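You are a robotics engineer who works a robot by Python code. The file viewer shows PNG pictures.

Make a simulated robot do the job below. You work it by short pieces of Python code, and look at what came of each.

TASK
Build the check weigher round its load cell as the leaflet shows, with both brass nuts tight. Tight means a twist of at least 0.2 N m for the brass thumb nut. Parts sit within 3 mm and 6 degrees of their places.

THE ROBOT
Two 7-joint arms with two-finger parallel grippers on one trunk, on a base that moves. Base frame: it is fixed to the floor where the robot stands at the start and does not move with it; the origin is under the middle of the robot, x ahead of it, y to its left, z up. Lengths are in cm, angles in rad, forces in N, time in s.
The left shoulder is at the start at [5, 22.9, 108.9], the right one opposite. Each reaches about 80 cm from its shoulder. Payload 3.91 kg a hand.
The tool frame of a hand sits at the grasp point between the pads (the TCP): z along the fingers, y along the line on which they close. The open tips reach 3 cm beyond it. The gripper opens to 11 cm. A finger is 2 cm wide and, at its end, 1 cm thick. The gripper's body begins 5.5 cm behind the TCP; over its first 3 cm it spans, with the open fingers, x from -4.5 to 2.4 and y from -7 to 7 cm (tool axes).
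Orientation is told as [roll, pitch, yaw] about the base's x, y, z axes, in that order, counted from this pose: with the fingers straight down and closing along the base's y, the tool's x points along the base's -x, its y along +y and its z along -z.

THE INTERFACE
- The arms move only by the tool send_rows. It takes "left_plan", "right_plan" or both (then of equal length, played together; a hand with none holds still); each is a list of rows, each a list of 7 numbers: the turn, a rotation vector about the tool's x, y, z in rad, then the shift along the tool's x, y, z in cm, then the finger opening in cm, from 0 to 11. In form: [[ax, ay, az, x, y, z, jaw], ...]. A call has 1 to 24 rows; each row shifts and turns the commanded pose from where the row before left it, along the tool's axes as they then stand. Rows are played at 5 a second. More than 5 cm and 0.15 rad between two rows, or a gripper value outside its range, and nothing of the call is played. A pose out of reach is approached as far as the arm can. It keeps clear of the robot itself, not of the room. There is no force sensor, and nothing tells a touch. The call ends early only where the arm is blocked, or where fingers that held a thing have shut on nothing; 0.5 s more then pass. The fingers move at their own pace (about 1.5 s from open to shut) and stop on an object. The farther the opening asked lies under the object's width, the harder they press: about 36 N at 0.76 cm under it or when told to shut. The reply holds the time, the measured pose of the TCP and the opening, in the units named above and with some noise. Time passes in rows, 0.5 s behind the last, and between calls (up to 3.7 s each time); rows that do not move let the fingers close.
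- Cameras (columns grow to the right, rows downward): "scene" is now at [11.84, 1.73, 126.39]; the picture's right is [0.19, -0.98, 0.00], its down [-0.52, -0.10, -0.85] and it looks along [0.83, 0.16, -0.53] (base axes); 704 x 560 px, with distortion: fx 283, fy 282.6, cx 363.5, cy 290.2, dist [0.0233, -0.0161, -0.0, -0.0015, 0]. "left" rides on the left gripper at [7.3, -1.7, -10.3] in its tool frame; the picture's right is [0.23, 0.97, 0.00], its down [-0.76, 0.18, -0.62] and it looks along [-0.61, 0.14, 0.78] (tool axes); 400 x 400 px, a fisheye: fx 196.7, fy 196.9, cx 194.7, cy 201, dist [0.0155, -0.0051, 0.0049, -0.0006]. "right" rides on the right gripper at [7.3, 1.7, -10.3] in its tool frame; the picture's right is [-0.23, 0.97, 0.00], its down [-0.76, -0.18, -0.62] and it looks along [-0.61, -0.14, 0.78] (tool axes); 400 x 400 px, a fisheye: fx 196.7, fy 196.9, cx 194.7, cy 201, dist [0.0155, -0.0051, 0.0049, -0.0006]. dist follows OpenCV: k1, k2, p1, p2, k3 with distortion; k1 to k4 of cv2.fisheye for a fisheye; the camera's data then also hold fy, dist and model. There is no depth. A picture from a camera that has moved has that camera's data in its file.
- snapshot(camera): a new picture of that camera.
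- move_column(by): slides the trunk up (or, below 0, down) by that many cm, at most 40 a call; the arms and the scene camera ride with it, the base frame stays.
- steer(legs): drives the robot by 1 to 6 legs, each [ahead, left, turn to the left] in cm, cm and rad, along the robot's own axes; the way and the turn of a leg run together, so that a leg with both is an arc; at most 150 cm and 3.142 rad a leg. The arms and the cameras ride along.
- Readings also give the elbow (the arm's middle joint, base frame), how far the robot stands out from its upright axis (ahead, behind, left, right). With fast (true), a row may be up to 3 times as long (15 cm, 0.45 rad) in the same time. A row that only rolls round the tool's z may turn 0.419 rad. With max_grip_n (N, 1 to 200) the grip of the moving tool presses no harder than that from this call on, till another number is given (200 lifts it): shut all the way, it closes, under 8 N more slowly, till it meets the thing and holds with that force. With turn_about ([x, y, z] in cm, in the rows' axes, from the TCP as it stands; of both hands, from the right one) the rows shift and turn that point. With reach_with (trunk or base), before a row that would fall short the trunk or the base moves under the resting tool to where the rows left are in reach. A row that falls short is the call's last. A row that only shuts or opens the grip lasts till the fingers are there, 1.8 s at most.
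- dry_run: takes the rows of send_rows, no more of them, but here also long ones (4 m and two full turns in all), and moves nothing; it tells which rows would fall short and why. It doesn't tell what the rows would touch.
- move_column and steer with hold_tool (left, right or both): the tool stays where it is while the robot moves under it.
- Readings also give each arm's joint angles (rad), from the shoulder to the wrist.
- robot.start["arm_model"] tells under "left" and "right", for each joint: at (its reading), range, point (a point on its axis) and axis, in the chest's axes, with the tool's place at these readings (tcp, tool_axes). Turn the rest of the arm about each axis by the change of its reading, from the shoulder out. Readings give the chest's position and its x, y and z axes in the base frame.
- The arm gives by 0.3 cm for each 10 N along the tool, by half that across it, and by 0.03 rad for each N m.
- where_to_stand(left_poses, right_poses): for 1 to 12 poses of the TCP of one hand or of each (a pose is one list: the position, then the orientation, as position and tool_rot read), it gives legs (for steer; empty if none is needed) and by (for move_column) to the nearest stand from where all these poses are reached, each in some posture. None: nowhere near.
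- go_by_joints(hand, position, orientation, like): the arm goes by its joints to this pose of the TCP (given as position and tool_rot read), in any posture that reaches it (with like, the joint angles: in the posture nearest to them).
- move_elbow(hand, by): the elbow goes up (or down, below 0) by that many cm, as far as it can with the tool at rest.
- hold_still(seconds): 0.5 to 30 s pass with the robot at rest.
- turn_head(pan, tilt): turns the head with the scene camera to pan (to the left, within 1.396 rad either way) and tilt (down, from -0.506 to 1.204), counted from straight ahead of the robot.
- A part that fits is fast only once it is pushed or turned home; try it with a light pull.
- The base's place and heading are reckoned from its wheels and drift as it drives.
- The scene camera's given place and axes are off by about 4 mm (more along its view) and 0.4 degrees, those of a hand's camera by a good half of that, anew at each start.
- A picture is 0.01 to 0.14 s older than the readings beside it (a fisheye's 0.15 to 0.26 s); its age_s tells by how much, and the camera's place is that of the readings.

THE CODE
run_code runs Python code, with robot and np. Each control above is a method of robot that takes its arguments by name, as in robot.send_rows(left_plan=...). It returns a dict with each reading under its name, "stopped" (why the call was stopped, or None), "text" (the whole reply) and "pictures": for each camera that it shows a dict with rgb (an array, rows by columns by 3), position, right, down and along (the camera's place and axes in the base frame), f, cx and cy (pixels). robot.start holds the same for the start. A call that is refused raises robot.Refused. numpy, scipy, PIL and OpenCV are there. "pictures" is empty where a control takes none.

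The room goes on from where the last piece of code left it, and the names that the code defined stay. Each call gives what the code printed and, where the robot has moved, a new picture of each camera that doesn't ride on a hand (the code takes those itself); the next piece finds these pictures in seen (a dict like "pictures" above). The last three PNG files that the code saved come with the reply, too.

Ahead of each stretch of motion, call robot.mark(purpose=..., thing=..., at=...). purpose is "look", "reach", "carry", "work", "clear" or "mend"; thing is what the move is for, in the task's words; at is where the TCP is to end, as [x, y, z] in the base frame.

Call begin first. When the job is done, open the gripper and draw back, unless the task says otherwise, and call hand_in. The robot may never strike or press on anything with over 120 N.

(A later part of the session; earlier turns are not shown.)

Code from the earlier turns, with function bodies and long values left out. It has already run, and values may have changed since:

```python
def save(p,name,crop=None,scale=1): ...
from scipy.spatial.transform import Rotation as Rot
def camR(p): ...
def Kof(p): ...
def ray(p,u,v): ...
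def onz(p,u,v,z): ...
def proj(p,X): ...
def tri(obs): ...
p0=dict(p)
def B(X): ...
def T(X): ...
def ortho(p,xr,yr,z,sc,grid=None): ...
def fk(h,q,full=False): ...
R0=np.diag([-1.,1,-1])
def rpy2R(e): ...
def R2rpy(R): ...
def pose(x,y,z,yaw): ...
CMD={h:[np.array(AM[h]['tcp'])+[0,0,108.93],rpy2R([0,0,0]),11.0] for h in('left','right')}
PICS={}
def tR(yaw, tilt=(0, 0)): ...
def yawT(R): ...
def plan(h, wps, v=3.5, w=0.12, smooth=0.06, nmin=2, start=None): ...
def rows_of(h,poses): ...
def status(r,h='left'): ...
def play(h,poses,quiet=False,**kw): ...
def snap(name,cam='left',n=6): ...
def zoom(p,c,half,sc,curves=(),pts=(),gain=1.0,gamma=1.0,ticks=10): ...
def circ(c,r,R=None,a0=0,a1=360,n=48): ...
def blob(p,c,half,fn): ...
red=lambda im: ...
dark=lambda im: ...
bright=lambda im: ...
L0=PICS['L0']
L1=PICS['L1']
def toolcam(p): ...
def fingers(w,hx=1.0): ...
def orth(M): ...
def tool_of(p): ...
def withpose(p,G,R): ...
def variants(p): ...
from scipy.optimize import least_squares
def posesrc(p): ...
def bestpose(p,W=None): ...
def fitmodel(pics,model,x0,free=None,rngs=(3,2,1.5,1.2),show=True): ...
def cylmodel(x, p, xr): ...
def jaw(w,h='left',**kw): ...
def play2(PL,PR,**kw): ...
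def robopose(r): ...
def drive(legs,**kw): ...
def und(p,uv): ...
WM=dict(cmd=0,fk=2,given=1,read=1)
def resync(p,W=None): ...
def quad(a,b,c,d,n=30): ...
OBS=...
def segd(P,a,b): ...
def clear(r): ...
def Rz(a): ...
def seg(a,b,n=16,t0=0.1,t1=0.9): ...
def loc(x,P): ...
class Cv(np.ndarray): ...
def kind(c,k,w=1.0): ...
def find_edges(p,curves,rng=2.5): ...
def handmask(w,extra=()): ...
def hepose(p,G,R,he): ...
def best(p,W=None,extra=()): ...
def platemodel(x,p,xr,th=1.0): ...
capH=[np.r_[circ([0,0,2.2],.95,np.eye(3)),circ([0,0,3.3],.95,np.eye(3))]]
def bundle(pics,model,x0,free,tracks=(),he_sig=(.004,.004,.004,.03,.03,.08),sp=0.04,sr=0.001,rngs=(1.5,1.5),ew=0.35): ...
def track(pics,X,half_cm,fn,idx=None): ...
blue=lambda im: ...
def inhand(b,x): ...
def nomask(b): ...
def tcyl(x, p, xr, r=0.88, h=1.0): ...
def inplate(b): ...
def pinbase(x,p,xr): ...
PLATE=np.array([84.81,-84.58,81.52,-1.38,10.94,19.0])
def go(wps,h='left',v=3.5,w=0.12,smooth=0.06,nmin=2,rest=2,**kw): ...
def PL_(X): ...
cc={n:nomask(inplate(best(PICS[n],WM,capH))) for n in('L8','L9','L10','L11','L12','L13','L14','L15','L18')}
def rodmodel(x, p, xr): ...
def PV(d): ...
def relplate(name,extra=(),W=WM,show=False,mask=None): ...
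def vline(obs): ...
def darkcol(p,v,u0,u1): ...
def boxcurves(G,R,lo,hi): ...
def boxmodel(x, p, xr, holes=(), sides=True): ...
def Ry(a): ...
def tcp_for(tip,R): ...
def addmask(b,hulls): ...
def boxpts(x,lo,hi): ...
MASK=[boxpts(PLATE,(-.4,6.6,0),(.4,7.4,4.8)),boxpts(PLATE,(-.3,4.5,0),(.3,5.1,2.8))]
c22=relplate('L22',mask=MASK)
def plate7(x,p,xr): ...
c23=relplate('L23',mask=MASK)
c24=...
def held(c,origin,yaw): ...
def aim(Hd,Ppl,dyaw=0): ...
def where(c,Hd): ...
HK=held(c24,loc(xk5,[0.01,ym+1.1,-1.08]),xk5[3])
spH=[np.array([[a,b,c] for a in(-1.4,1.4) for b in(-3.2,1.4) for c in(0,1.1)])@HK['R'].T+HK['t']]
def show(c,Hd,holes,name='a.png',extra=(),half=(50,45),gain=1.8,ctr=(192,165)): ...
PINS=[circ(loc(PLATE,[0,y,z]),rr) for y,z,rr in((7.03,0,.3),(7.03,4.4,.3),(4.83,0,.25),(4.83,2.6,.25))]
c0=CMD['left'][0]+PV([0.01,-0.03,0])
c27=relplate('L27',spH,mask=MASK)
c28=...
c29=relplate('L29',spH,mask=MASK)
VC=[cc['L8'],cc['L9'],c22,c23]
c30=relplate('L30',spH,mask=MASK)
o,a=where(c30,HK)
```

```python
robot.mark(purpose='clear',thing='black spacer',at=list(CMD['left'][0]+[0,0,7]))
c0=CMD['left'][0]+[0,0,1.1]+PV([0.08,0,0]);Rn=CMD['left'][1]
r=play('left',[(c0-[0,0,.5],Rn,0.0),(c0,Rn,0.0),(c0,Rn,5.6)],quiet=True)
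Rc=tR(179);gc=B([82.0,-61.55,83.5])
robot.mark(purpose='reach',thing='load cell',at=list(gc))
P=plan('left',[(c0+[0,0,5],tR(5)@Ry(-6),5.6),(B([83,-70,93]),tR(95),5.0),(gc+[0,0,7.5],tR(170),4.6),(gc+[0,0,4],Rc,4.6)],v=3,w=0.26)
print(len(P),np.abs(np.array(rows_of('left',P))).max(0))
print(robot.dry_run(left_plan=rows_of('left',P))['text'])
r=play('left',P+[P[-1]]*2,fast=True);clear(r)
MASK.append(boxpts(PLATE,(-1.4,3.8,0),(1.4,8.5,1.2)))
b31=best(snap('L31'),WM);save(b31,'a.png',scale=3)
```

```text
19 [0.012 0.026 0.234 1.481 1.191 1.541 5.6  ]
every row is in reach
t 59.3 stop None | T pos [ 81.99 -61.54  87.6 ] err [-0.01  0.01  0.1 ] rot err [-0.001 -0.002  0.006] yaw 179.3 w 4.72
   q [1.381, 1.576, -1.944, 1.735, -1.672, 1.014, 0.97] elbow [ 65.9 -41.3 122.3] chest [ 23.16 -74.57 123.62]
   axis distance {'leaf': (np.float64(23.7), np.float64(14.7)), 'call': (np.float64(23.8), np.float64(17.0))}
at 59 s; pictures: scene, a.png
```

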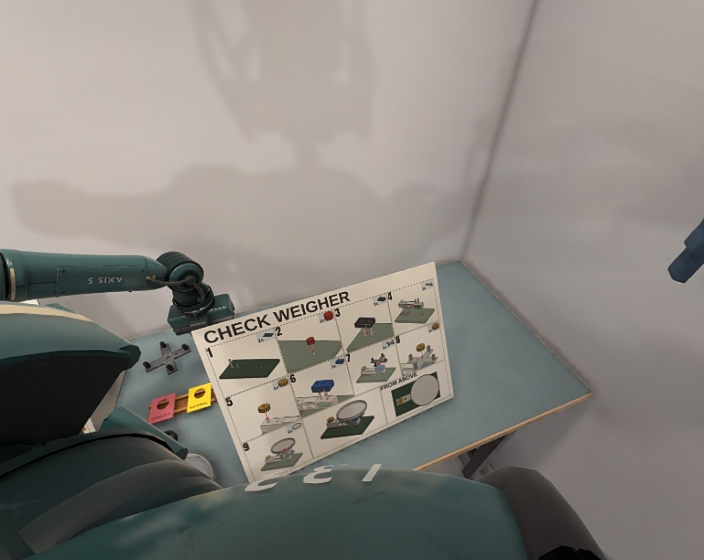

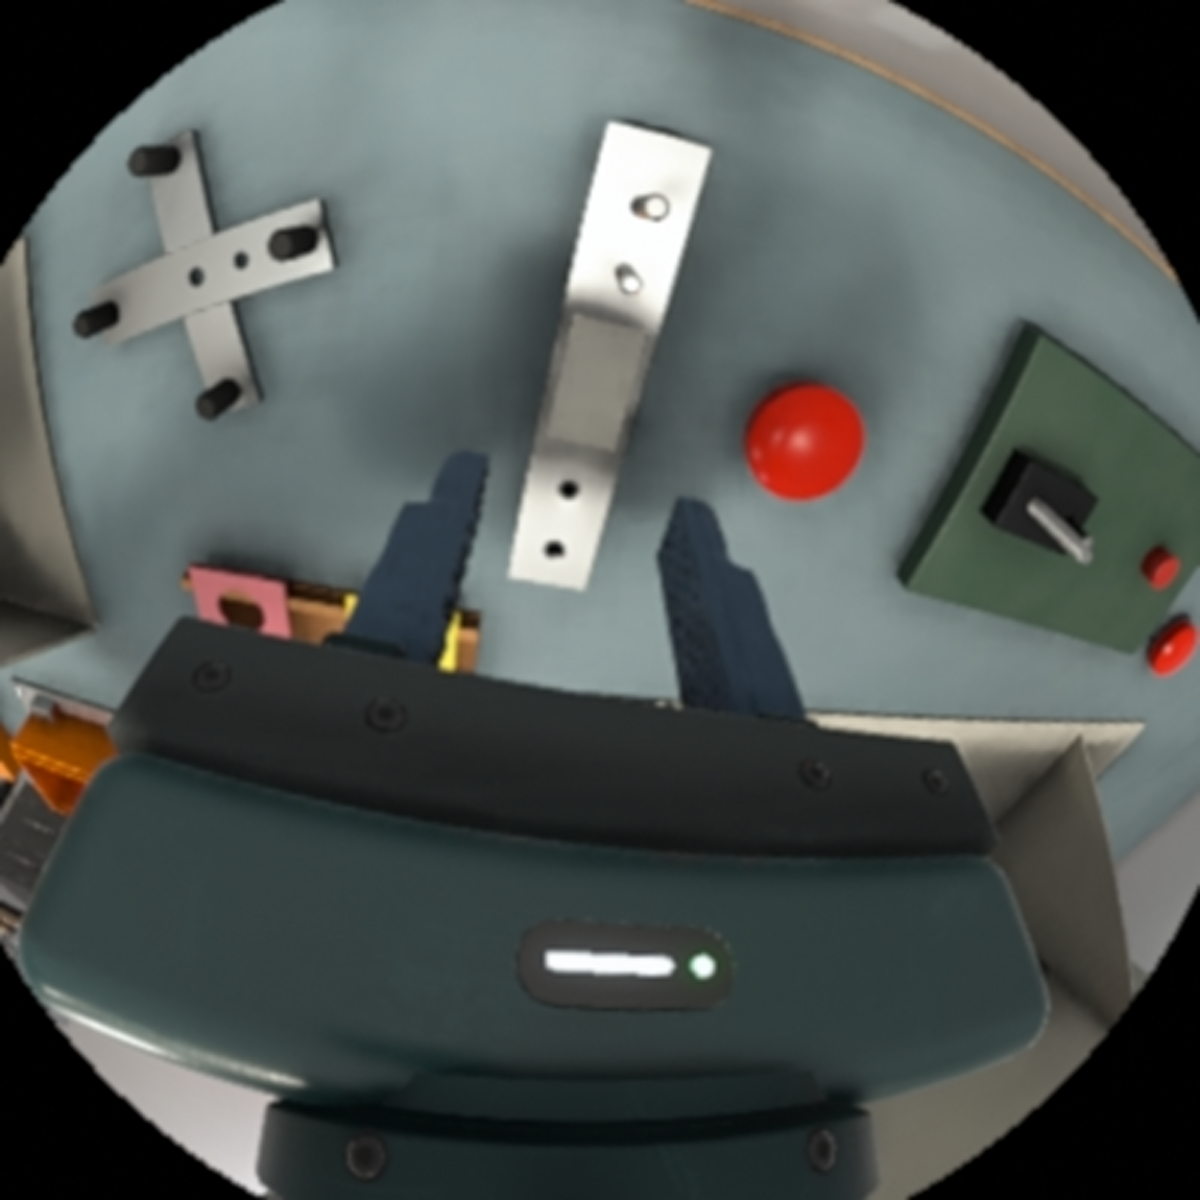

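```python
def mk(n,extra=(),mask=MASK):
    b=best(PICS[n],dict(cmd=1,fk=2,given=1.5,read=1) if n not in('L15','L28','L30','L20') else WM,extra);addmask(b,mask);return b
P=[mk('L8',capH),mk('L18',capH),mk('L19',capH),mk('L22'),mk('L23'),mk('L25',spH),mk('L27',spH),mk('L31')]
print('plate from L31');fitmodel([P[-1]],platemodel,PLATE,free=range(4))
h1=onz(P[-1],184.5,183,82.5);h2=onz(P[-1],189.5,163,82.5);print(T(h1),T(h2))
s1=onz(P[-1],65.3,92,80.5);s2=onz(P[-1],80.2,86.5,80.5);print(T(s1),T(s2))
tr=[track(P,h1,.6,dark,[0,7]),track(P,h2,.55,dark,[0,3,7]),track(P,s1,.5,dark,[0,7]),track(P,s2,.5,dark,[0,7])]
xb,he,C,Xs2=bundle(P,platemodel,PLATE,range(6),tr,he_sig=(.004,.004,.004,.15,.06,.03))
```

```text
plate from L31
fit [ 85.31  -84.247  81.715  -1.042  10.94   19.   ] rms 0.23
[ 79.216 -61.332  82.5  ] [ 81.397 -61.365  82.5  ]
[ 86.062 -48.156  80.5  ] [ 86.625 -49.882  80.5  ]
x [ 84.918 -84.552  81.488  -1.426  10.907  18.988] sd [0.034 0.028 0.042 0.108 0.021 0.029]
he [-0.0019, -0.0006, 0.0007, -0.0067, 0.0237, -0.1895] sd [0.0009, 0.0012, 0.0018, 0.0303, 0.0259, 0.0298]
 pt [ 78.995 -61.383  82.31 ] res [0.13, 0.05]
 pt [ 81.22  -61.418  82.276] res [0.27, 0.17, 0.2]
 pt [ 86.076 -48.507  80.986] res [0.35, 0.07]
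 pt [ 86.61  -50.161  80.915] res [0.0, 0.0]
dv [[-0.005 -0.003 -0.023 -0.     0.    -0.   ]
 [-0.009 -0.044 -0.004 -0.    -0.    -0.   ]
 [ 0.006  0.005  0.     0.    -0.    -0.   ]
 [ 0.003  0.009 -0.003  0.     0.     0.001]
 [ 0.005  0.004 -0.009 -0.    -0.     0.   ]
 [ 0.005  0.025  0.013  0.     0.     0.   ]
 [-0.003  0.014  0.003 -0.     0.     0.   ]
 [-0.003 -0.01   0.023 -0.    -0.    -0.001]]
at 59 s; pictures: none, as the robot has not moved
```

```python
HE=he.copy();PLATE=xb.copy();PLATE[4:]=[10.91,18.99]
MASK=[boxpts(PLATE,(-.4,6.6,0),(.4,7.4,4.8)),boxpts(PLATE,(-.3,4.5,0),(.3,5.1,2.8)),boxpts(PLATE,(-1.4,3.8,0),(1.4,8.5,1.2))]
C31=nomask(C[-1]);C22=nomask(C[3]);C23=nomask(C[4]);C8=nomask(C[0])
xcell=fitmodel([C31],boxmodel,[84.45,-61.46,82.29,89.3,2.6,13.8,2.2],free=[0,1,3,4,5],rngs=(3,2,1.5))
xcell2=fitmodel([C31,C22,C23],boxmodel,xcell,free=[0,1,2,3,4,5],rngs=(2,1.5))
def L_(x,X): return Rz(x[3]).T@(T(X)-x[:3])
print([L_(xcell,onz(C31,*t[-1][1],xcell[2])) for t in tr[:2]])
def rod2(x,p,xr,F=xcell):
    c=L_(F,p['position'])[:2]-xr[:2];n=np.array([-c[1],c[0]])/np.linalg.norm(c)
    return [loc(F,seg(np.r_[x[:2]+sg*n*x[2],x[3]],np.r_[x[:2]+sg*n*x[2],x[4]],20,0,1)) for sg in(1,-1)]
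cv=boxmodel(xcell,C31,xcell)+[(circ(loc(xcell,[0,y,z]),rr),2) for y,z,rr in((-5.1,0,.3),(-5.1,3.2,.3),(-3.3,0,.25),(-3.3,2.4,.25))]
save(np.hstack([zoom(C31,(205,115),(35,85),6,cv),zoom(C22,(302,130),(32,42.5),12,cv)]),'a.png')
Rc=tR(xcell[3]+90);gc=loc(xcell,[0,2.5,0]);gc[2]=83.45
r=go([(gc,Rc,4.0)],v=1.6)
b32=best(snap('L32'),WM)
xcell3=fitmodel([b32],boxmodel,xcell,free=[0,1,3],rngs=(4,3,2,1.5));print(L_(xcell3,b32['G']))
if np.abs(xcell3[:2]-xcell[:2]).max()<0.25:
    r=jaw(0,max_grip_n=36)
    b33=best(snap('L33'),WM);save(b33,'b.png',scale=3)
```

```text
fit [ 84.563 -61.434  82.29   89.402   2.599  13.967   2.2  ] rms 0.19
fit [ 84.568 -61.453  82.27   89.296   2.602  14.006   2.2  ] rms 0.25
[array([-0.004,  5.584,  0.   ]), array([-0.009,  3.353,  0.   ])]
t 60.6 stop None | T pos [ 82.04 -61.43  83.49] err [-0.03 -0.03  0.04] rot err [-0.001  0.    -0.001] yaw 179.3 w 4.15
   q [1.297, 1.496, -1.99, 1.648, -1.66, 0.881, 0.97] elbow [ 67.5 -43.2 121.5] chest [ 23.16 -74.56 123.62]
fit [ 84.524 -61.431  82.29   89.131   2.599  13.967   2.2  ] rms 0.36
[0.036 2.521 1.238]
t 61.4 stop None | T pos [ 82.03 -61.45  83.5 ] err [-0.03 -0.05  0.05] rot err [-0.003  0.    -0.003] yaw 179.2 w 2.57
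   q [1.297, 1.496, -1.99, 1.649, -1.66, 0.881, 0.97] elbow [ 67.5 -43.2 121.5] chest [ 23.16 -74.57 123.62]
at 61 s; pictures: scene, a.png, b.png
```

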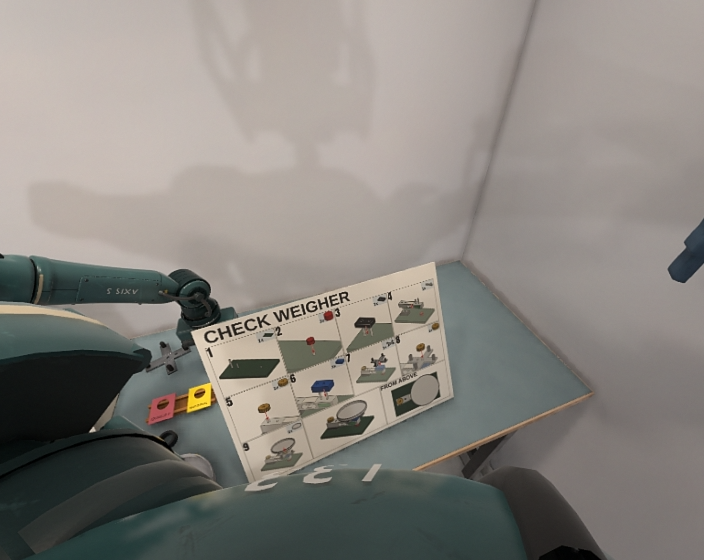

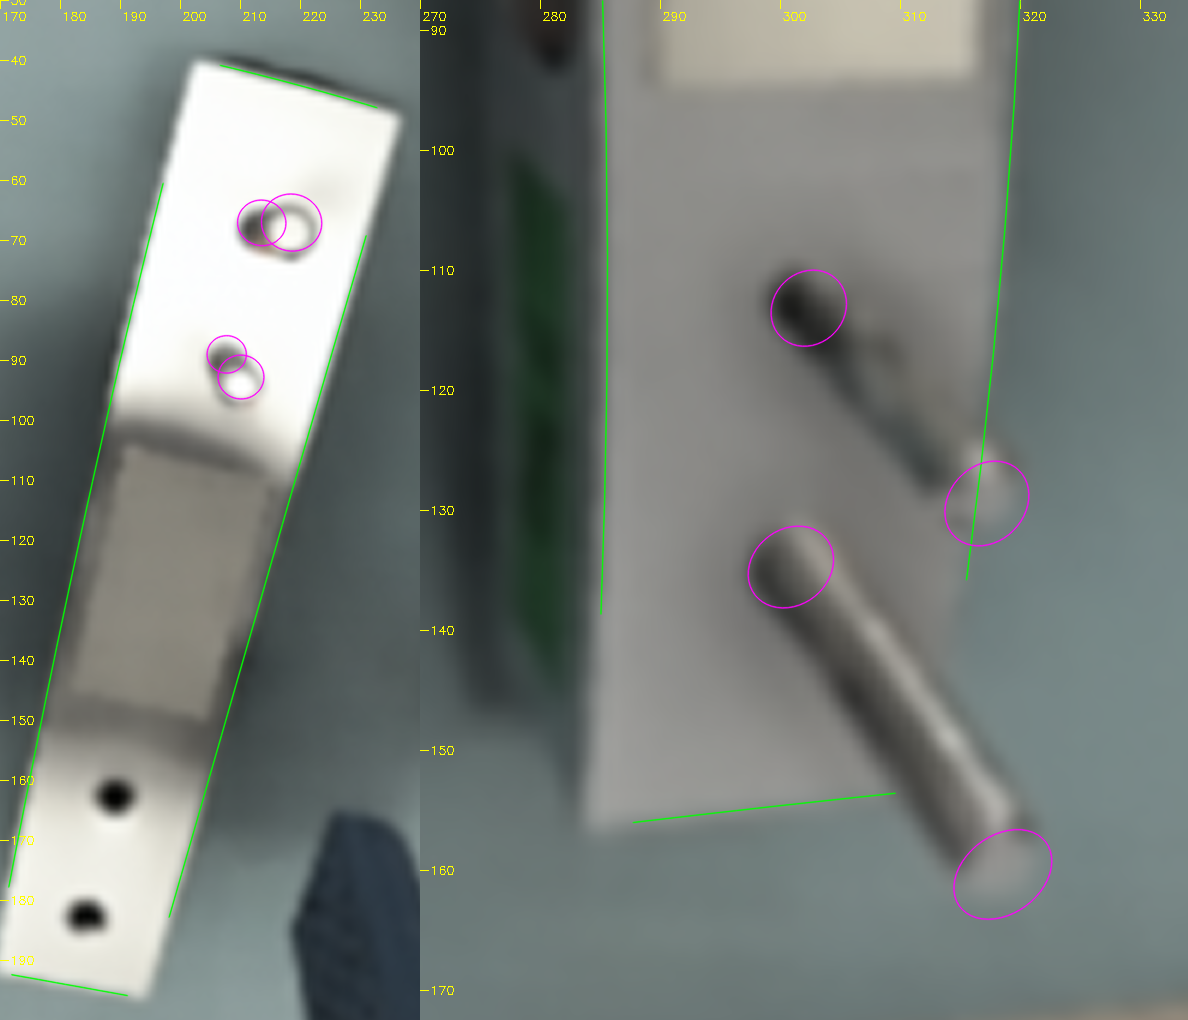

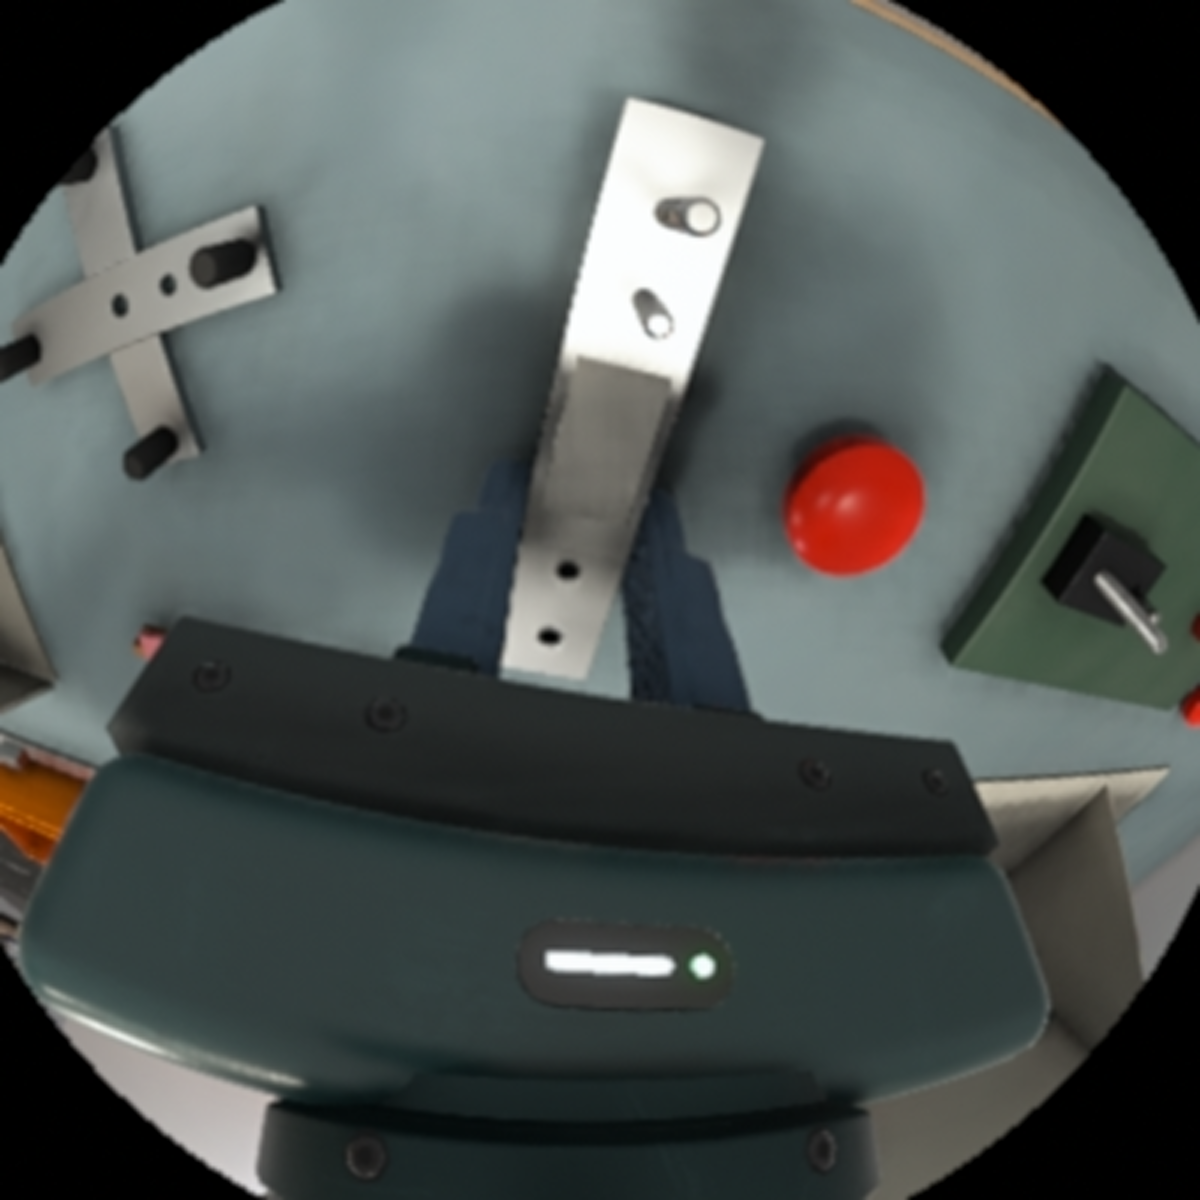

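```python
CH=2.25
def cellfit(b,H0):
    # 6-dof pose of the cell in the hand from its outline and holes; origin = stud hole on the underside
    def Hof(x): return dict(t=H0['t']+x[:3],R=Rot.from_rotvec(x[3:]).as_matrix()@H0['R'])
    def W(H,P): return (np.array(P,float)@H['R'].T+H['t'])@b['R'].T+b['G']
    def mod(x):
        H=Hof(x);return [W(H,seg([-1.3,-12.6,CH],[-1.3,1.4,CH],30,.03,.97)),W(H,seg([1.3,-12.6,CH],[1.3,1.4,CH],30,.03,.97)),W(H,seg([-1.3,1.4,CH],[1.3,1.4,CH],10)),W(H,seg([-1.3,-12.6,CH],[1.3,-12.6,CH],10))]
    nb=nomask(b);x=np.zeros(6)
    for rng in(4,2,1.5):
        e,n,w=find_edges(nb,mod(x),rng);hp=[[0,0,CH],[0,-2.2,CH]];uv=np.array([track([b],X,.6,dark)[0][1] for X in W(Hof(x),hp)])
        o=least_squares(lambda x:np.r_[((proj(b,np.concatenate(mod(x)))-e)*n).sum(1)*w,3*(proj(b,W(Hof(x),hp))-uv).ravel(),x[3]*300],x,loss='soft_l1',f_scale=.25,x_scale='jac');x=o.x
    print('cell shift',x[:3],'deg',np.degrees(x[3:]),'holes',uv.round(2).tolist(),'rms %.2f'%np.sqrt(np.mean(o.fun**2)),'stud2',blob(b,(234,71.5),8,lambda im:-np.abs(im.sum(-1)-600))[0]);return Hof(x),uv
HC0=held(b33,loc(xcell3,[0,5.6,-CH]),xcell3[3]);HC1,uv1=cellfit(b33,HC0);print(HC0['t'],HC1['t'])
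tg,Rg=aim(HC0,[0,7.0,5.4]);print(T(tg),yawT(Rg))
robot.mark(purpose='carry',thing='load cell',at=list(aim(HC0,[0,7,1.2])[0]))
c0=CMD['left'][0]
r=go([(np.r_[c0[:2],88.5],None,None),(np.r_[c0[:2]*.7+tg[:2]*.3,tg[2]+1],tR(150),None),(tg+[0,0,.8],Rg,None),(tg,Rg,None)],v=2.2,w=0.135,rest=2,smooth=0.04);clear(r)
cellH=[np.array([[a,b,c] for a in(-1.3,1.3) for b in np.linspace(-12.6,1.4,8) for c in(0,CH)])@HC0['R'].T+HC0['t']]
c34=relplate('L34',cellH,mask=MASK,show=True);HC2,uv2=cellfit(c34,HC0);where(c34,HC0);where(c34,HC2)
PINS=[circ(loc(PLATE,[0,y,z]),rr) for y,z,rr in((7.0,1.2,.3),(7.0,4.4,.3),(4.8,1.2,.25),(4.8,2.6,.25))]
save(zoom(c34,(200,125),(120,125),4.8,platemodel(PLATE,c34,PLATE)+PINS,ticks=50,gain=1.2),'a.png')
```

```text
cell shift [-0.008 -0.023  0.002] deg [-0.     0.23   0.225] holes [[182.76, 211.71], [188.93, 189.46]] rms 0.39 stud2 [234.416  69.698]
[-3.063 -0.003  3.494] [-3.07  -0.027  3.495]
[ 85.025 -80.617  90.382] 88.64560510768496
t 65.9 stop None | T pos [ 85.02 -80.75  90.41] err [-0.01 -0.13  0.03] rot err [-0.001 -0.003  0.004] yaw 88.9 w 2.57
   q [1.426, 1.07, -1.82, 1.466, -1.607, 1.189, -0.382] elbow [ 73.2 -55.4 120.6] chest [ 23.18 -74.57 123.62]
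   axis distance {'leaf': (np.float64(16.4), np.float64(15.0)), 'call': (np.float64(23.4), np.float64(23.4))}
fit [ 85.014 -84.504  81.7    -1.501  10.91   18.99 ] rms 0.22
L34 plate [ 85.014 -84.504  81.7    -1.501] G-cmd [ 0.011 -0.031  0.058] | G in plate [-0.078  3.856  8.741] vis-cmd [-0.09  -0.079 -0.153]
cell shift [-0.012 -0.019 -0.007] deg [-0.004 -0.017  0.253] holes [[182.68, 211.85], [188.4, 189.3]] rms 0.43 stud2 [234.141  71.718]
   part at [-0.085  6.92   5.248] rot deg [ 0.02 -0.29  0.29]
   part at [-0.067  6.932  5.255] rot deg [ 0.04 -0.28  0.03]
at 66 s; pictures: scene, a.png
```

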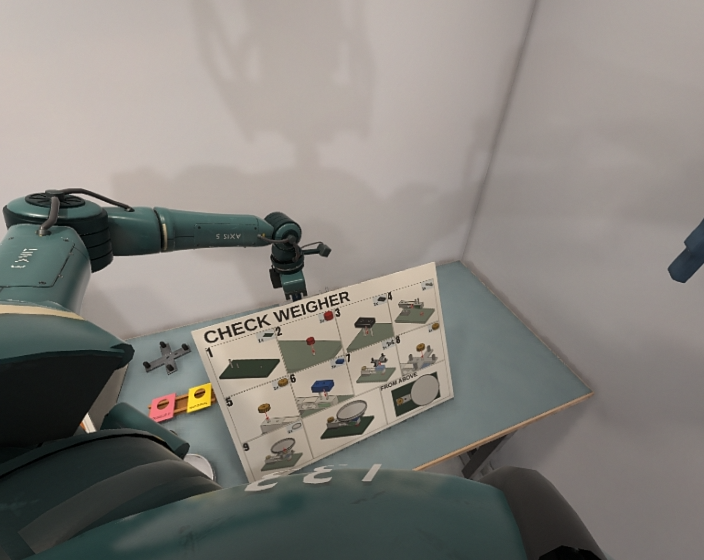

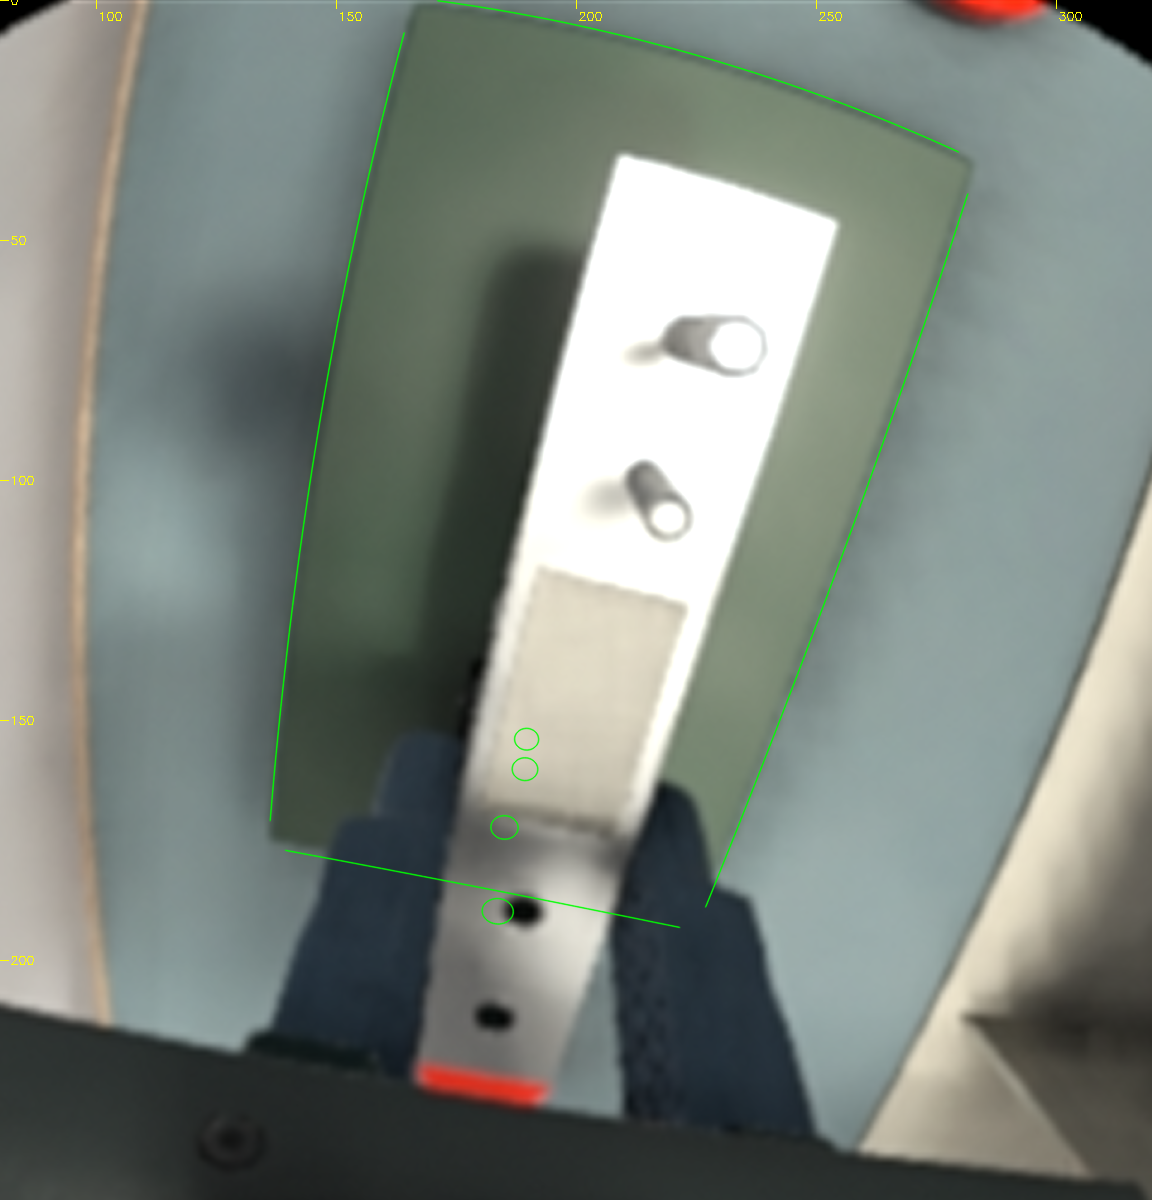

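```python
for n,ex in(('L25',spH),('L26',spH),('L27',spH),('L19',capH)):
    b=best(PICS[n],WM,ex);addmask(b,MASK);fitmodel([b],platemodel,PLATE,free=range(4))
b=c34['raw'];nb=nomask(b)
def edge_off(c,a,bb,k,z=0,rng=3):
    cu=kind(loc(PLATE,seg(a+[z],bb+[z],12,0,1)),k);e,n,w=find_edges(c,[cu],rng)
    X=np.array([PL_(onz(c,*uv,PLATE[2]+z)) for uv in e[w>0]]);return np.median(X,0).round(3),X.std(0).round(2)
print('+y end',edge_off(nb,[4.3,9.5],[5.2,9.5],'grad'))
for k in('grad',(-0.3,1,-1.2)):
  print('far',edge_off(nb,[5.46,4],[5.46,9],k),edge_off(nb,[5.46,-8],[5.46,-2],k))
  print('near',edge_off(nb,[-5.46,4],[-5.46,8],k),edge_off(nb,[-5.46,-8],[-5.46,-2],k))
print('-y end',edge_off(nb,[-5,-9.5],[0,-9.5],'grad'),edge_off(nb,[-5,-9.5],[0,-9.5],(-0.3,1,-1.2)))
where(b,HC2)
print([(k,PL_(G).round(2).tolist(),T(Rot.from_matrix(R@CMD['left'][1].T).as_rotvec()).round(4).tolist()) for k,(G,R) in posesrc(PICS['L34']).items()])
rect=[loc(PLATE,np.r_[seg([5.46,-9.5,0],[5.46,9.5,0],30,0,1),seg([5.46,9.5,0],[-5.46,9.5,0],30,0,1),seg([-5.46,9.5,0],[-5.46,-9.5,0],30,0,1),seg([-5.46,-9.5,0],[5.46,-9.5,0],30,0,1)])]
save(np.hstack([zoom(nb,(143,170),15,16,rect,gain=1.5),zoom(nb,(272,35),15,16,rect,gain=1.5),zoom(nb,(230,175),15,16,rect,gain=1.5)]),'a.png')
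```

```text
fit [ 84.909 -84.6    81.456  -1.535  10.91   18.99 ] rms 0.13
fit [ 84.941 -84.52   81.42   -1.437  10.91   18.99 ] rms 0.19
fit [ 84.916 -84.578  81.479  -1.443  10.91   18.99 ] rms 0.18
fit [ 84.894 -84.548  81.514  -1.349  10.91   18.99 ] rms 0.12
+y end (array([4.75 , 9.465, 0.   ]), array([0.28, 0.02, 0.  ]))
far (array([5.601, 6.512, 0.   ]), array([0.02, 1.57, 0.  ])) (array([ 5.588, -5.013,  0.   ]), array([0.07, 1.89, 0.  ]))
near (array([-5.431,  5.813,  0.   ]), array([0.05, 1.2 , 0.  ])) (array([-5.259, -4.989,  0.   ]), array([0.08, 1.88, 0.  ]))
far (array([5.591, 6.511, 0.   ]), array([0.02, 1.57, 0.  ])) (array([ 5.589, -5.012,  0.   ]), array([0.01, 1.89, 0.  ]))
near (array([-5.418,  5.994,  0.   ]), array([0.03, 1.25, 0.  ])) (array([-5.445, -4.999,  0.   ]), array([0.01, 1.88, 0.  ]))
-y end (array([-2.496, -9.329,  0.   ]), array([1.57, 0.09, 0.  ])) (array([-2.501, -9.516,  0.   ]), array([1.57, 0.01, 0.  ]))
   part at [0.037 6.983 5.466] rot deg [ 0.04 -0.28 -0.04]
[('cmd', [0.01, 3.94, 8.89], [0.0, 0.0, 0.0]), ('fk', [0.05, 3.91, 9.02], [0.0004, -0.0056, 0.0051]), ('given', [-0.02, 4.0, 8.84], [0.0015, -0.0055, 0.0008]), ('read', [0.0, 3.81, 8.92], [-0.0011, -0.0035, 0.0038])]
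at 66 s; pictures: a.png
```

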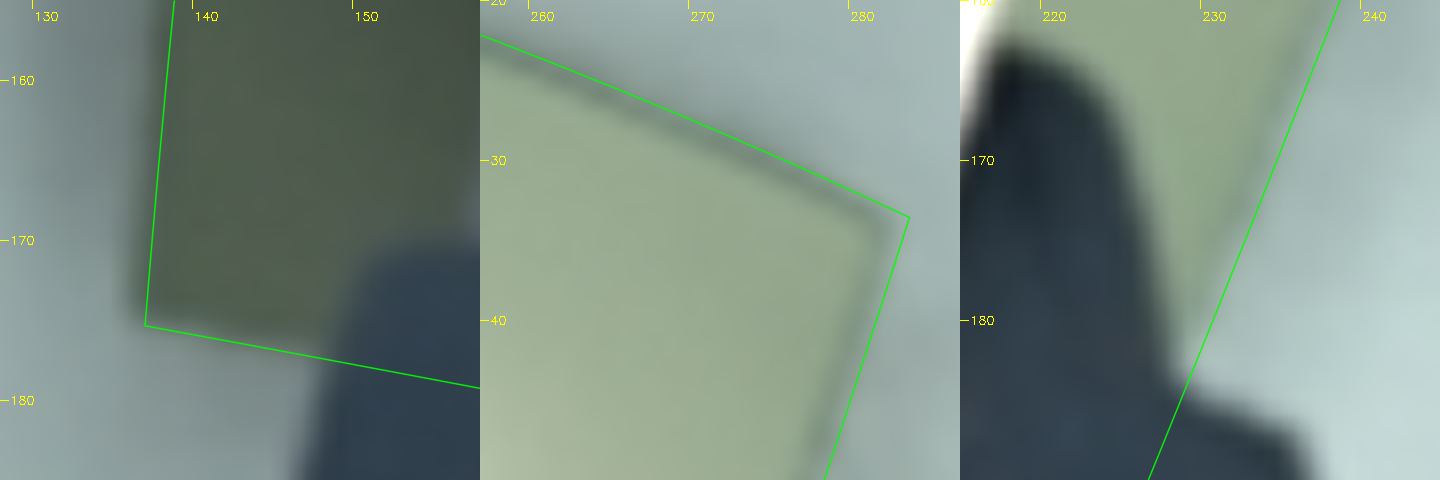

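```python
def nudge(Hd,d,rot=(0,0,0)):
    G,R=CMD['left'][:2];o=G+R@Hd['t'];Rn=Rot.from_rotvec(PV(np.radians(rot))).as_matrix()@R
    return o+PV(d)-Rn@Hd['t'],Rn
g,Rn=nudge(HC2,[0.055,0,0],(0,0.25,0))
r=go([(g-[0,0,.6],Rn,None),(g-[0,0,1.7],Rn,None)],v=0.4)
def rawcheck(name,Hd):
    b=nomask(best(snap(name),WM));ck=(-0.3,1,-1.2)
    f=edge_off(b,[5.5,3],[5.5,8],ck)[0][0];n=edge_off(b,[-5.5,3],[-5.5,8],ck)[0][0];e=edge_off(b,[4.5,9.5],[5.2,9.5],'grad')[0][1]
    print(name,'G-cmd',T(b['G']-CMD['left'][0]),'centre x %.3f width %.3f stud y %.3f'%((f+n)/2,f-n,e-2.5));return b,where(b,Hd)[0]
b35,o=rawcheck('L35',HC2);cellfit(b35,HC0)
save(zoom(b35,(200,125),(120,125),4.8,PINS,ticks=50,gain=1.1),'a.png')
```

```text
t 67.8 stop None | T pos [ 85.11 -80.56  88.59] err [ 0.01  0.06 -0.09] rot err [ 0.001 -0.008  0.004] yaw 88.9 w 2.57
   q [1.391, 1.051, -1.826, 1.436, -1.613, 1.152, -0.389] elbow [ 73.1 -55.7 120. ] chest [ 23.18 -74.57 123.62]
L35 G-cmd [-0.009  0.055  0.01 ] centre x 0.100 width 11.005 stud y 7.055
   part at [0.086 7.073 3.722] rot deg [ 0.11 -0.31 -0.04]
cell shift [-0.011 -0.021 -0.014] deg [-0.003 -0.018  0.265] holes [[182.69, 211.8], [188.66, 189.59]] rms 0.34 stud2 [233.558  71.608]
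at 68 s; pictures: scene, a.png
```

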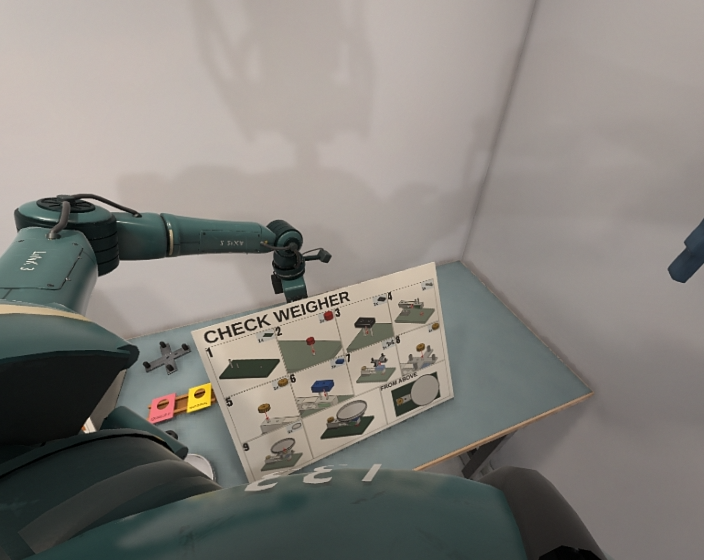

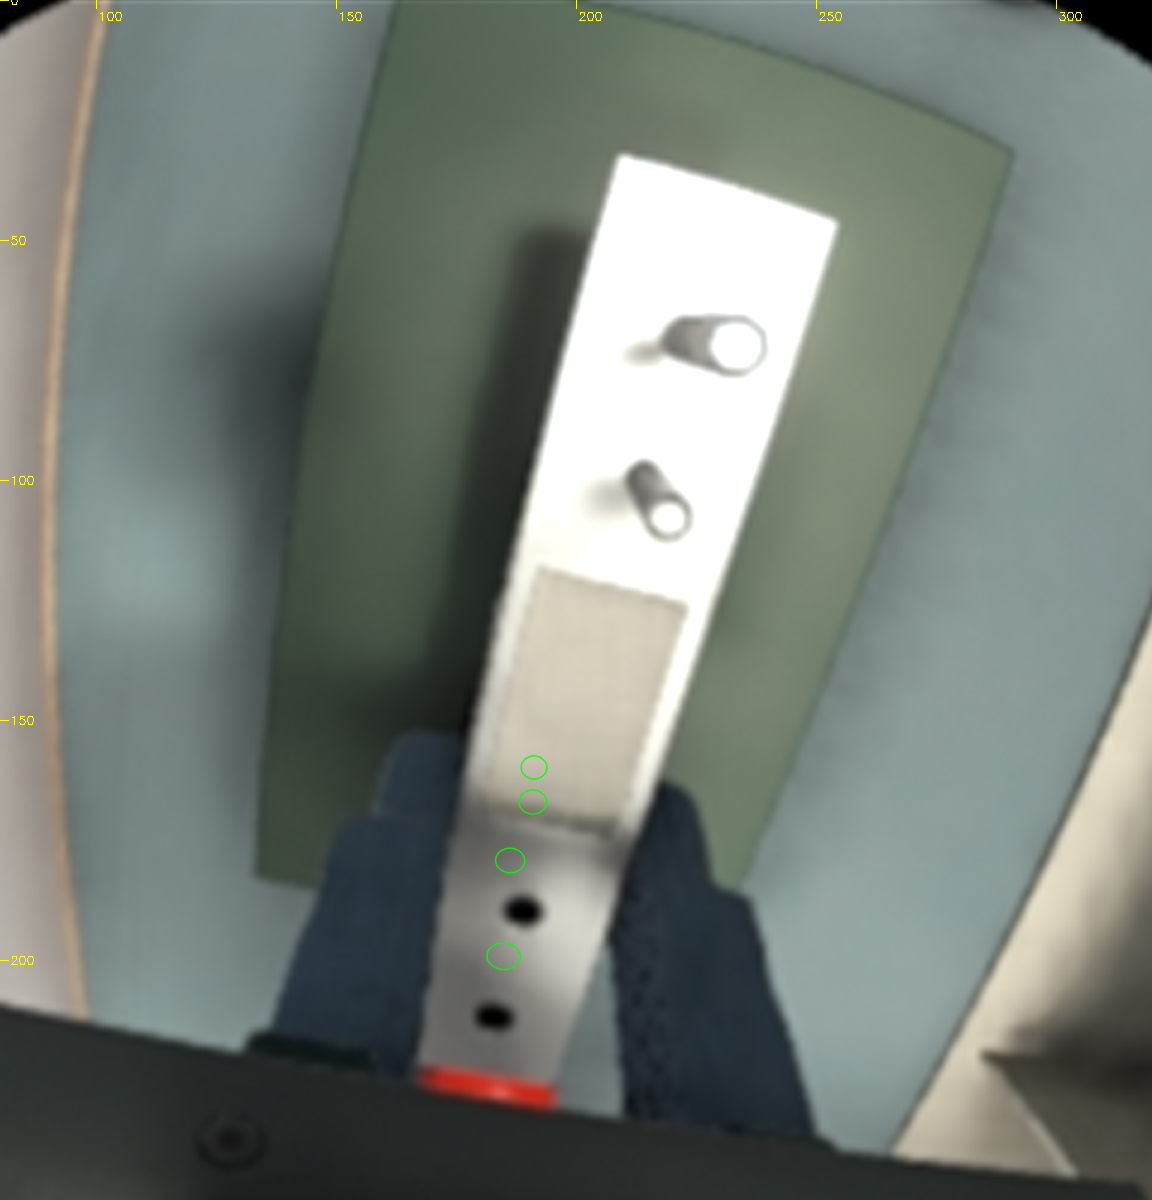

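```python
r=go([(CMD['left'][0]-[0,0,1.75],None,None)],v=0.6)
b36,o=rawcheck('L36',HC2)
if o[2]<2.15:
    robot.mark(purpose='work',thing='load cell',at=list(CMD['left'][0]-[0,0,o[2]-1.2]))
    r=go([(CMD['left'][0]-[0,0,o[2]-1.2+0.2],None,None)],v=0.5)
    b37,o=rawcheck('L37',HC2);H_,_=cellfit(b37,HC0);where(b37,H_)
    save(zoom(b37,(200,125),(120,125),4.8,PINS,ticks=50,gain=1.1),'a.png')
```

```text
t 69.3 stop None | T pos [ 85.11 -80.57  86.96] err [0.01 0.05 0.03] rot err [ 0.001 -0.01   0.004] yaw 88.9 w 2.57
   q [1.379, 1.025, -1.871, 1.401, -1.6, 1.098, -0.396] elbow [ 73.3 -56.6 119.7] chest [ 23.2  -74.51 123.66]
L36 G-cmd [0.001 0.103 0.004] centre x 0.079 width 11.017 stud y 7.160
   part at [0.096 7.122 1.966] rot deg [ 0.13 -0.31 -0.04]
t 70.6 stop None | T pos [ 85.   -80.62  86.11] err [-0.09 -0.    0.14] rot err [ 0.001 -0.008  0.004] yaw 88.9 w 2.57
   q [1.361, 1.012, -1.871, 1.381, -1.599, 1.084, -0.401] elbow [ 73.5 -56.9 119.2] chest [ 23.16 -74.5  123.67]
L37 G-cmd [-0.023  0.076  0.189] centre x 0.014 width 10.983 stud y 7.076
   part at [0.067 7.099 1.19 ] rot deg [ 0.21 -0.24 -0.03]
cell shift [-0.011 -0.007 -0.017] deg [-0.001  0.275  0.135] holes [[183.04, 213.15], [188.8, 189.68]] rms 0.52 stud2 [233.36   71.407]
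   part at [0.055 7.098 1.2  ] rot deg [-0.09 -0.25  0.09]
at 71 s; pictures: scene, a.png
```

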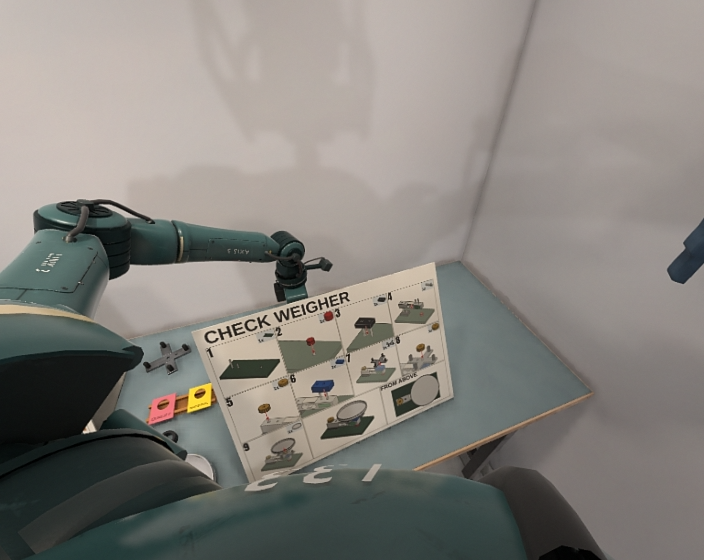

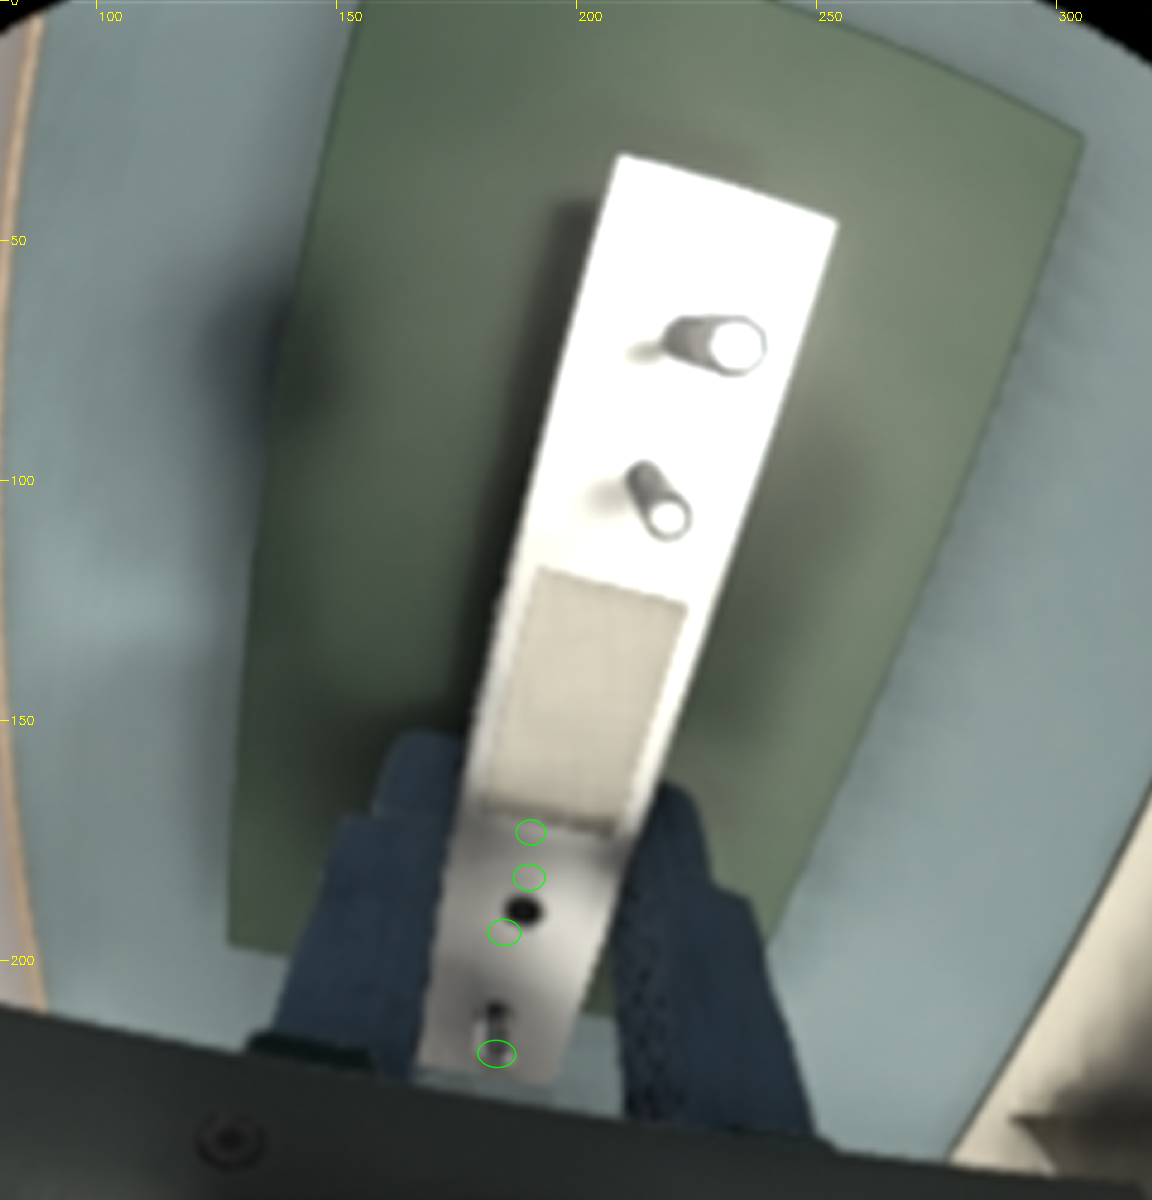

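```python
S5=snap('S5','scene');G,R=b37['G'],b37['R']
A=zoom(S5,(305,265),35,10,boxcurves(G,R,(6,-3.4,-13.5),(10,0,-9.5))+[(c,1) for c in boxcurves(G,R,(-2.4,-5.6,-10.5),(2.4,5.6,-5.5))])
Bm=zoom(p0,(300,250),50,7,boxcurves(np.array([39.5,13.32,104.36]),R0,(6,-3.4,-13.5),(10,0,-9.5)))
save(np.hstack([A,Bm]),'a.png')
b1=best(L1);b0=best(L0)
for a,bb in(((225.5,204.5),(82.5,192)),((253,198),(123.5,191))):
    print(T(tri([(b0,*blob(b0,a,2,dark)[0]),(b1,*blob(b1,bb,4,dark)[0])])[0]))
NB=B([58.4,-23,83.3])
c0=CMD['left'][0]
P=plan('left',[(c0+[0,0,6],None,4),(B([80,-62,97]),tR(110),4),(B([62,-42,97]),tR(150),4.4),(NB+[0,0,7],tR(180),4.4)],v=4.5,start=[c0,CMD['left'][1],4.0])
print(len(P));print(robot.dry_run(left_plan=rows_of('left',P))['text'])
```

```text
[ 58.47  -23.272  81.326]
[ 59.883 -16.79   81.566]
22
every row is in reach
at 71 s; pictures: scene, a.png
```

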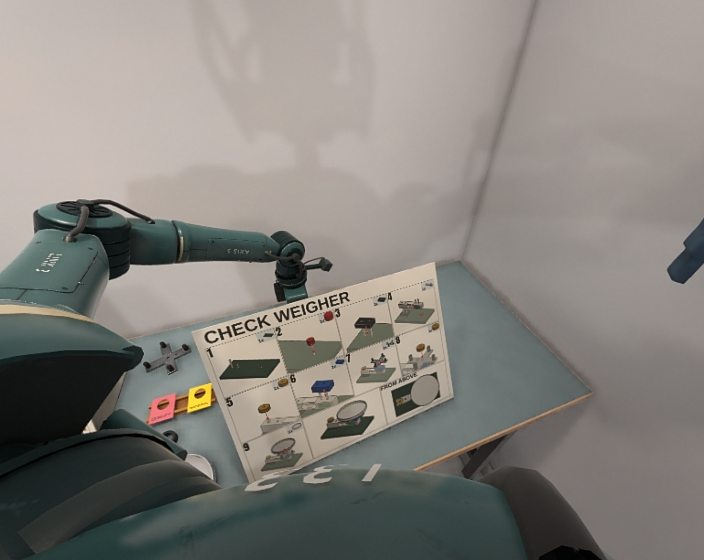

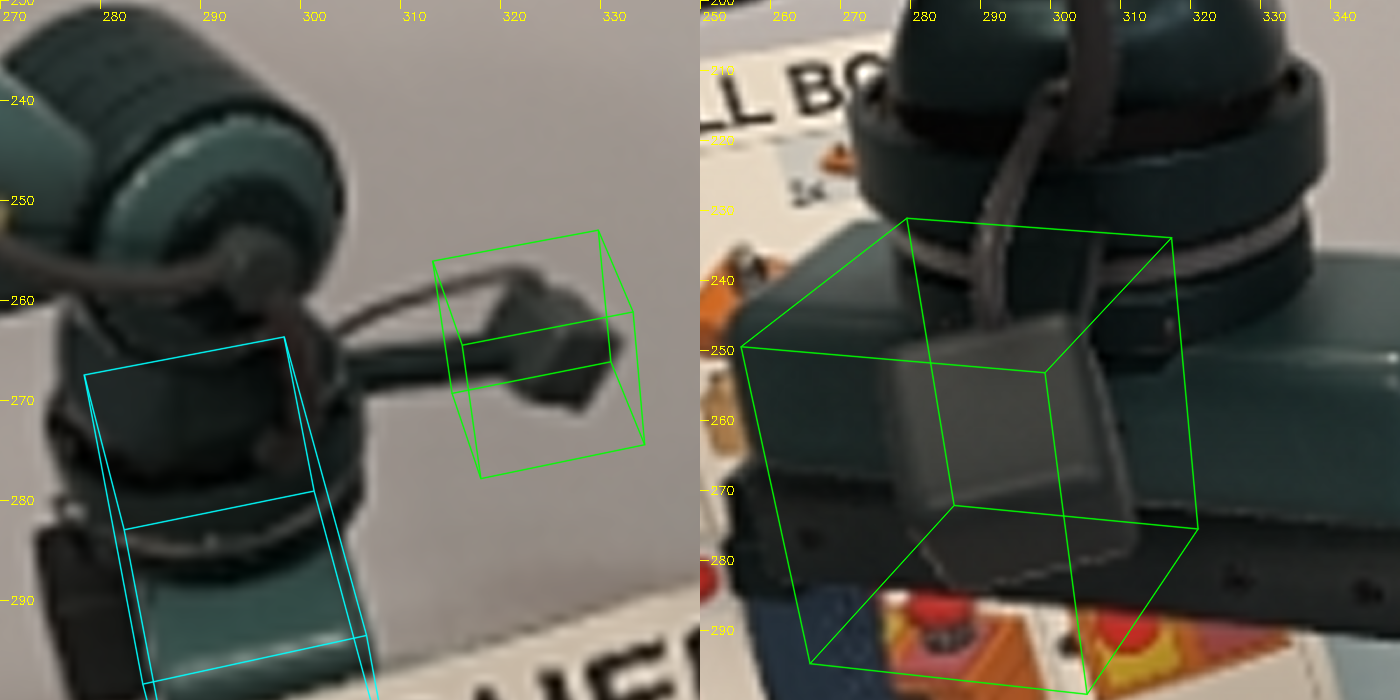

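```python
def handpts(G,R,w=4):
    P=[[x,y,z] for x in(-2.4,2.4) for y in(-5.8,0,5.8) for z in(-5.5,-10.5)]+[[-4.6,y,z] for y in(-3,3) for z in(-5.5,-11)]+[[x,y,z] for x in(7,10) for y in(-3,-.4) for z in(-9.8,-13)]+[[x,sg*(w/2+1.5),z] for x in(-1,1) for sg in(1,-1) for z in(3,-1)]+[[4*np.cos(a),4*np.sin(a),z] for a in np.arange(0,6.2,.785) for z in(-14,-19)]
    return np.array(P)@R.T+G
from scipy.spatial import cKDTree
KD={k:cKDTree(v) for k,v in OBS.items()}
def pathclear(P,extra=None):
    Q=np.concatenate([handpts(g,R,max(w,2.6)) if extra is None else np.r_[handpts(g,R,max(w,2.6)),extra@R.T+g] for g,R,w in P])
    print('rows',len(P),'clear',{k:round(t.query(Q)[0].min(),1) for k,t in KD.items()},'max x %.1f'%T(Q)[:,0].max(),'max step',np.abs(np.array(rows_of('left',P))).max(0)[:6].round(2))
robot.mark(purpose='clear',thing='load cell',at=list(CMD['left'][0]+[0,0,6]))
c0=CMD['left'][0]+[0,0,0.15];Rn=CMD['left'][1]
r=play('left',[(c0,Rn,0.0),(c0,Rn,3.8)],quiet=True)
robot.mark(purpose='reach',thing='brass thumb nut',at=list(NB))
P=plan('left',[(c0+[0,0,5],tR(92),4),(B([81,-62,95]),tR(130),4),(B([70,-51,95]),tR(155),4.2),(B([59.5,-36,94]),tR(175),4.2),(NB+[0,0,7],tR(180),4.2)],v=4.6,w=0.14,smooth=0.04)
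pathclear(P)
r=play('left',P+[P[-1]]*min(2,24-len(P)));clear(r)
b38=best(snap('L38'),WM);save(b38,'a.png',scale=3)
```

```text
rows 22 clear {'leaf': np.float64(6.4), 'call': np.float64(7.2)} max x 91.0 max step [0.   0.   0.13 4.11 3.82 1.81]
t 76.2 stop None | T pos [ 58.21 -23.03  90.26] err [-0.19 -0.03 -0.04] rot err [-0.002  0.001 -0.   ] yaw 180.0 w 4.08
   q [1.054, 2.445, -2.281, 1.651, -0.963, 0.585, -0.496] elbow [ 43.4 -32.9 133.8] chest [ 23.17 -74.52 123.61]
   axis distance {'leaf': (np.float64(28.7), np.float64(41.7)), 'call': (np.float64(46.7), np.float64(24.0))}
at 76 s; pictures: scene, a.png
```

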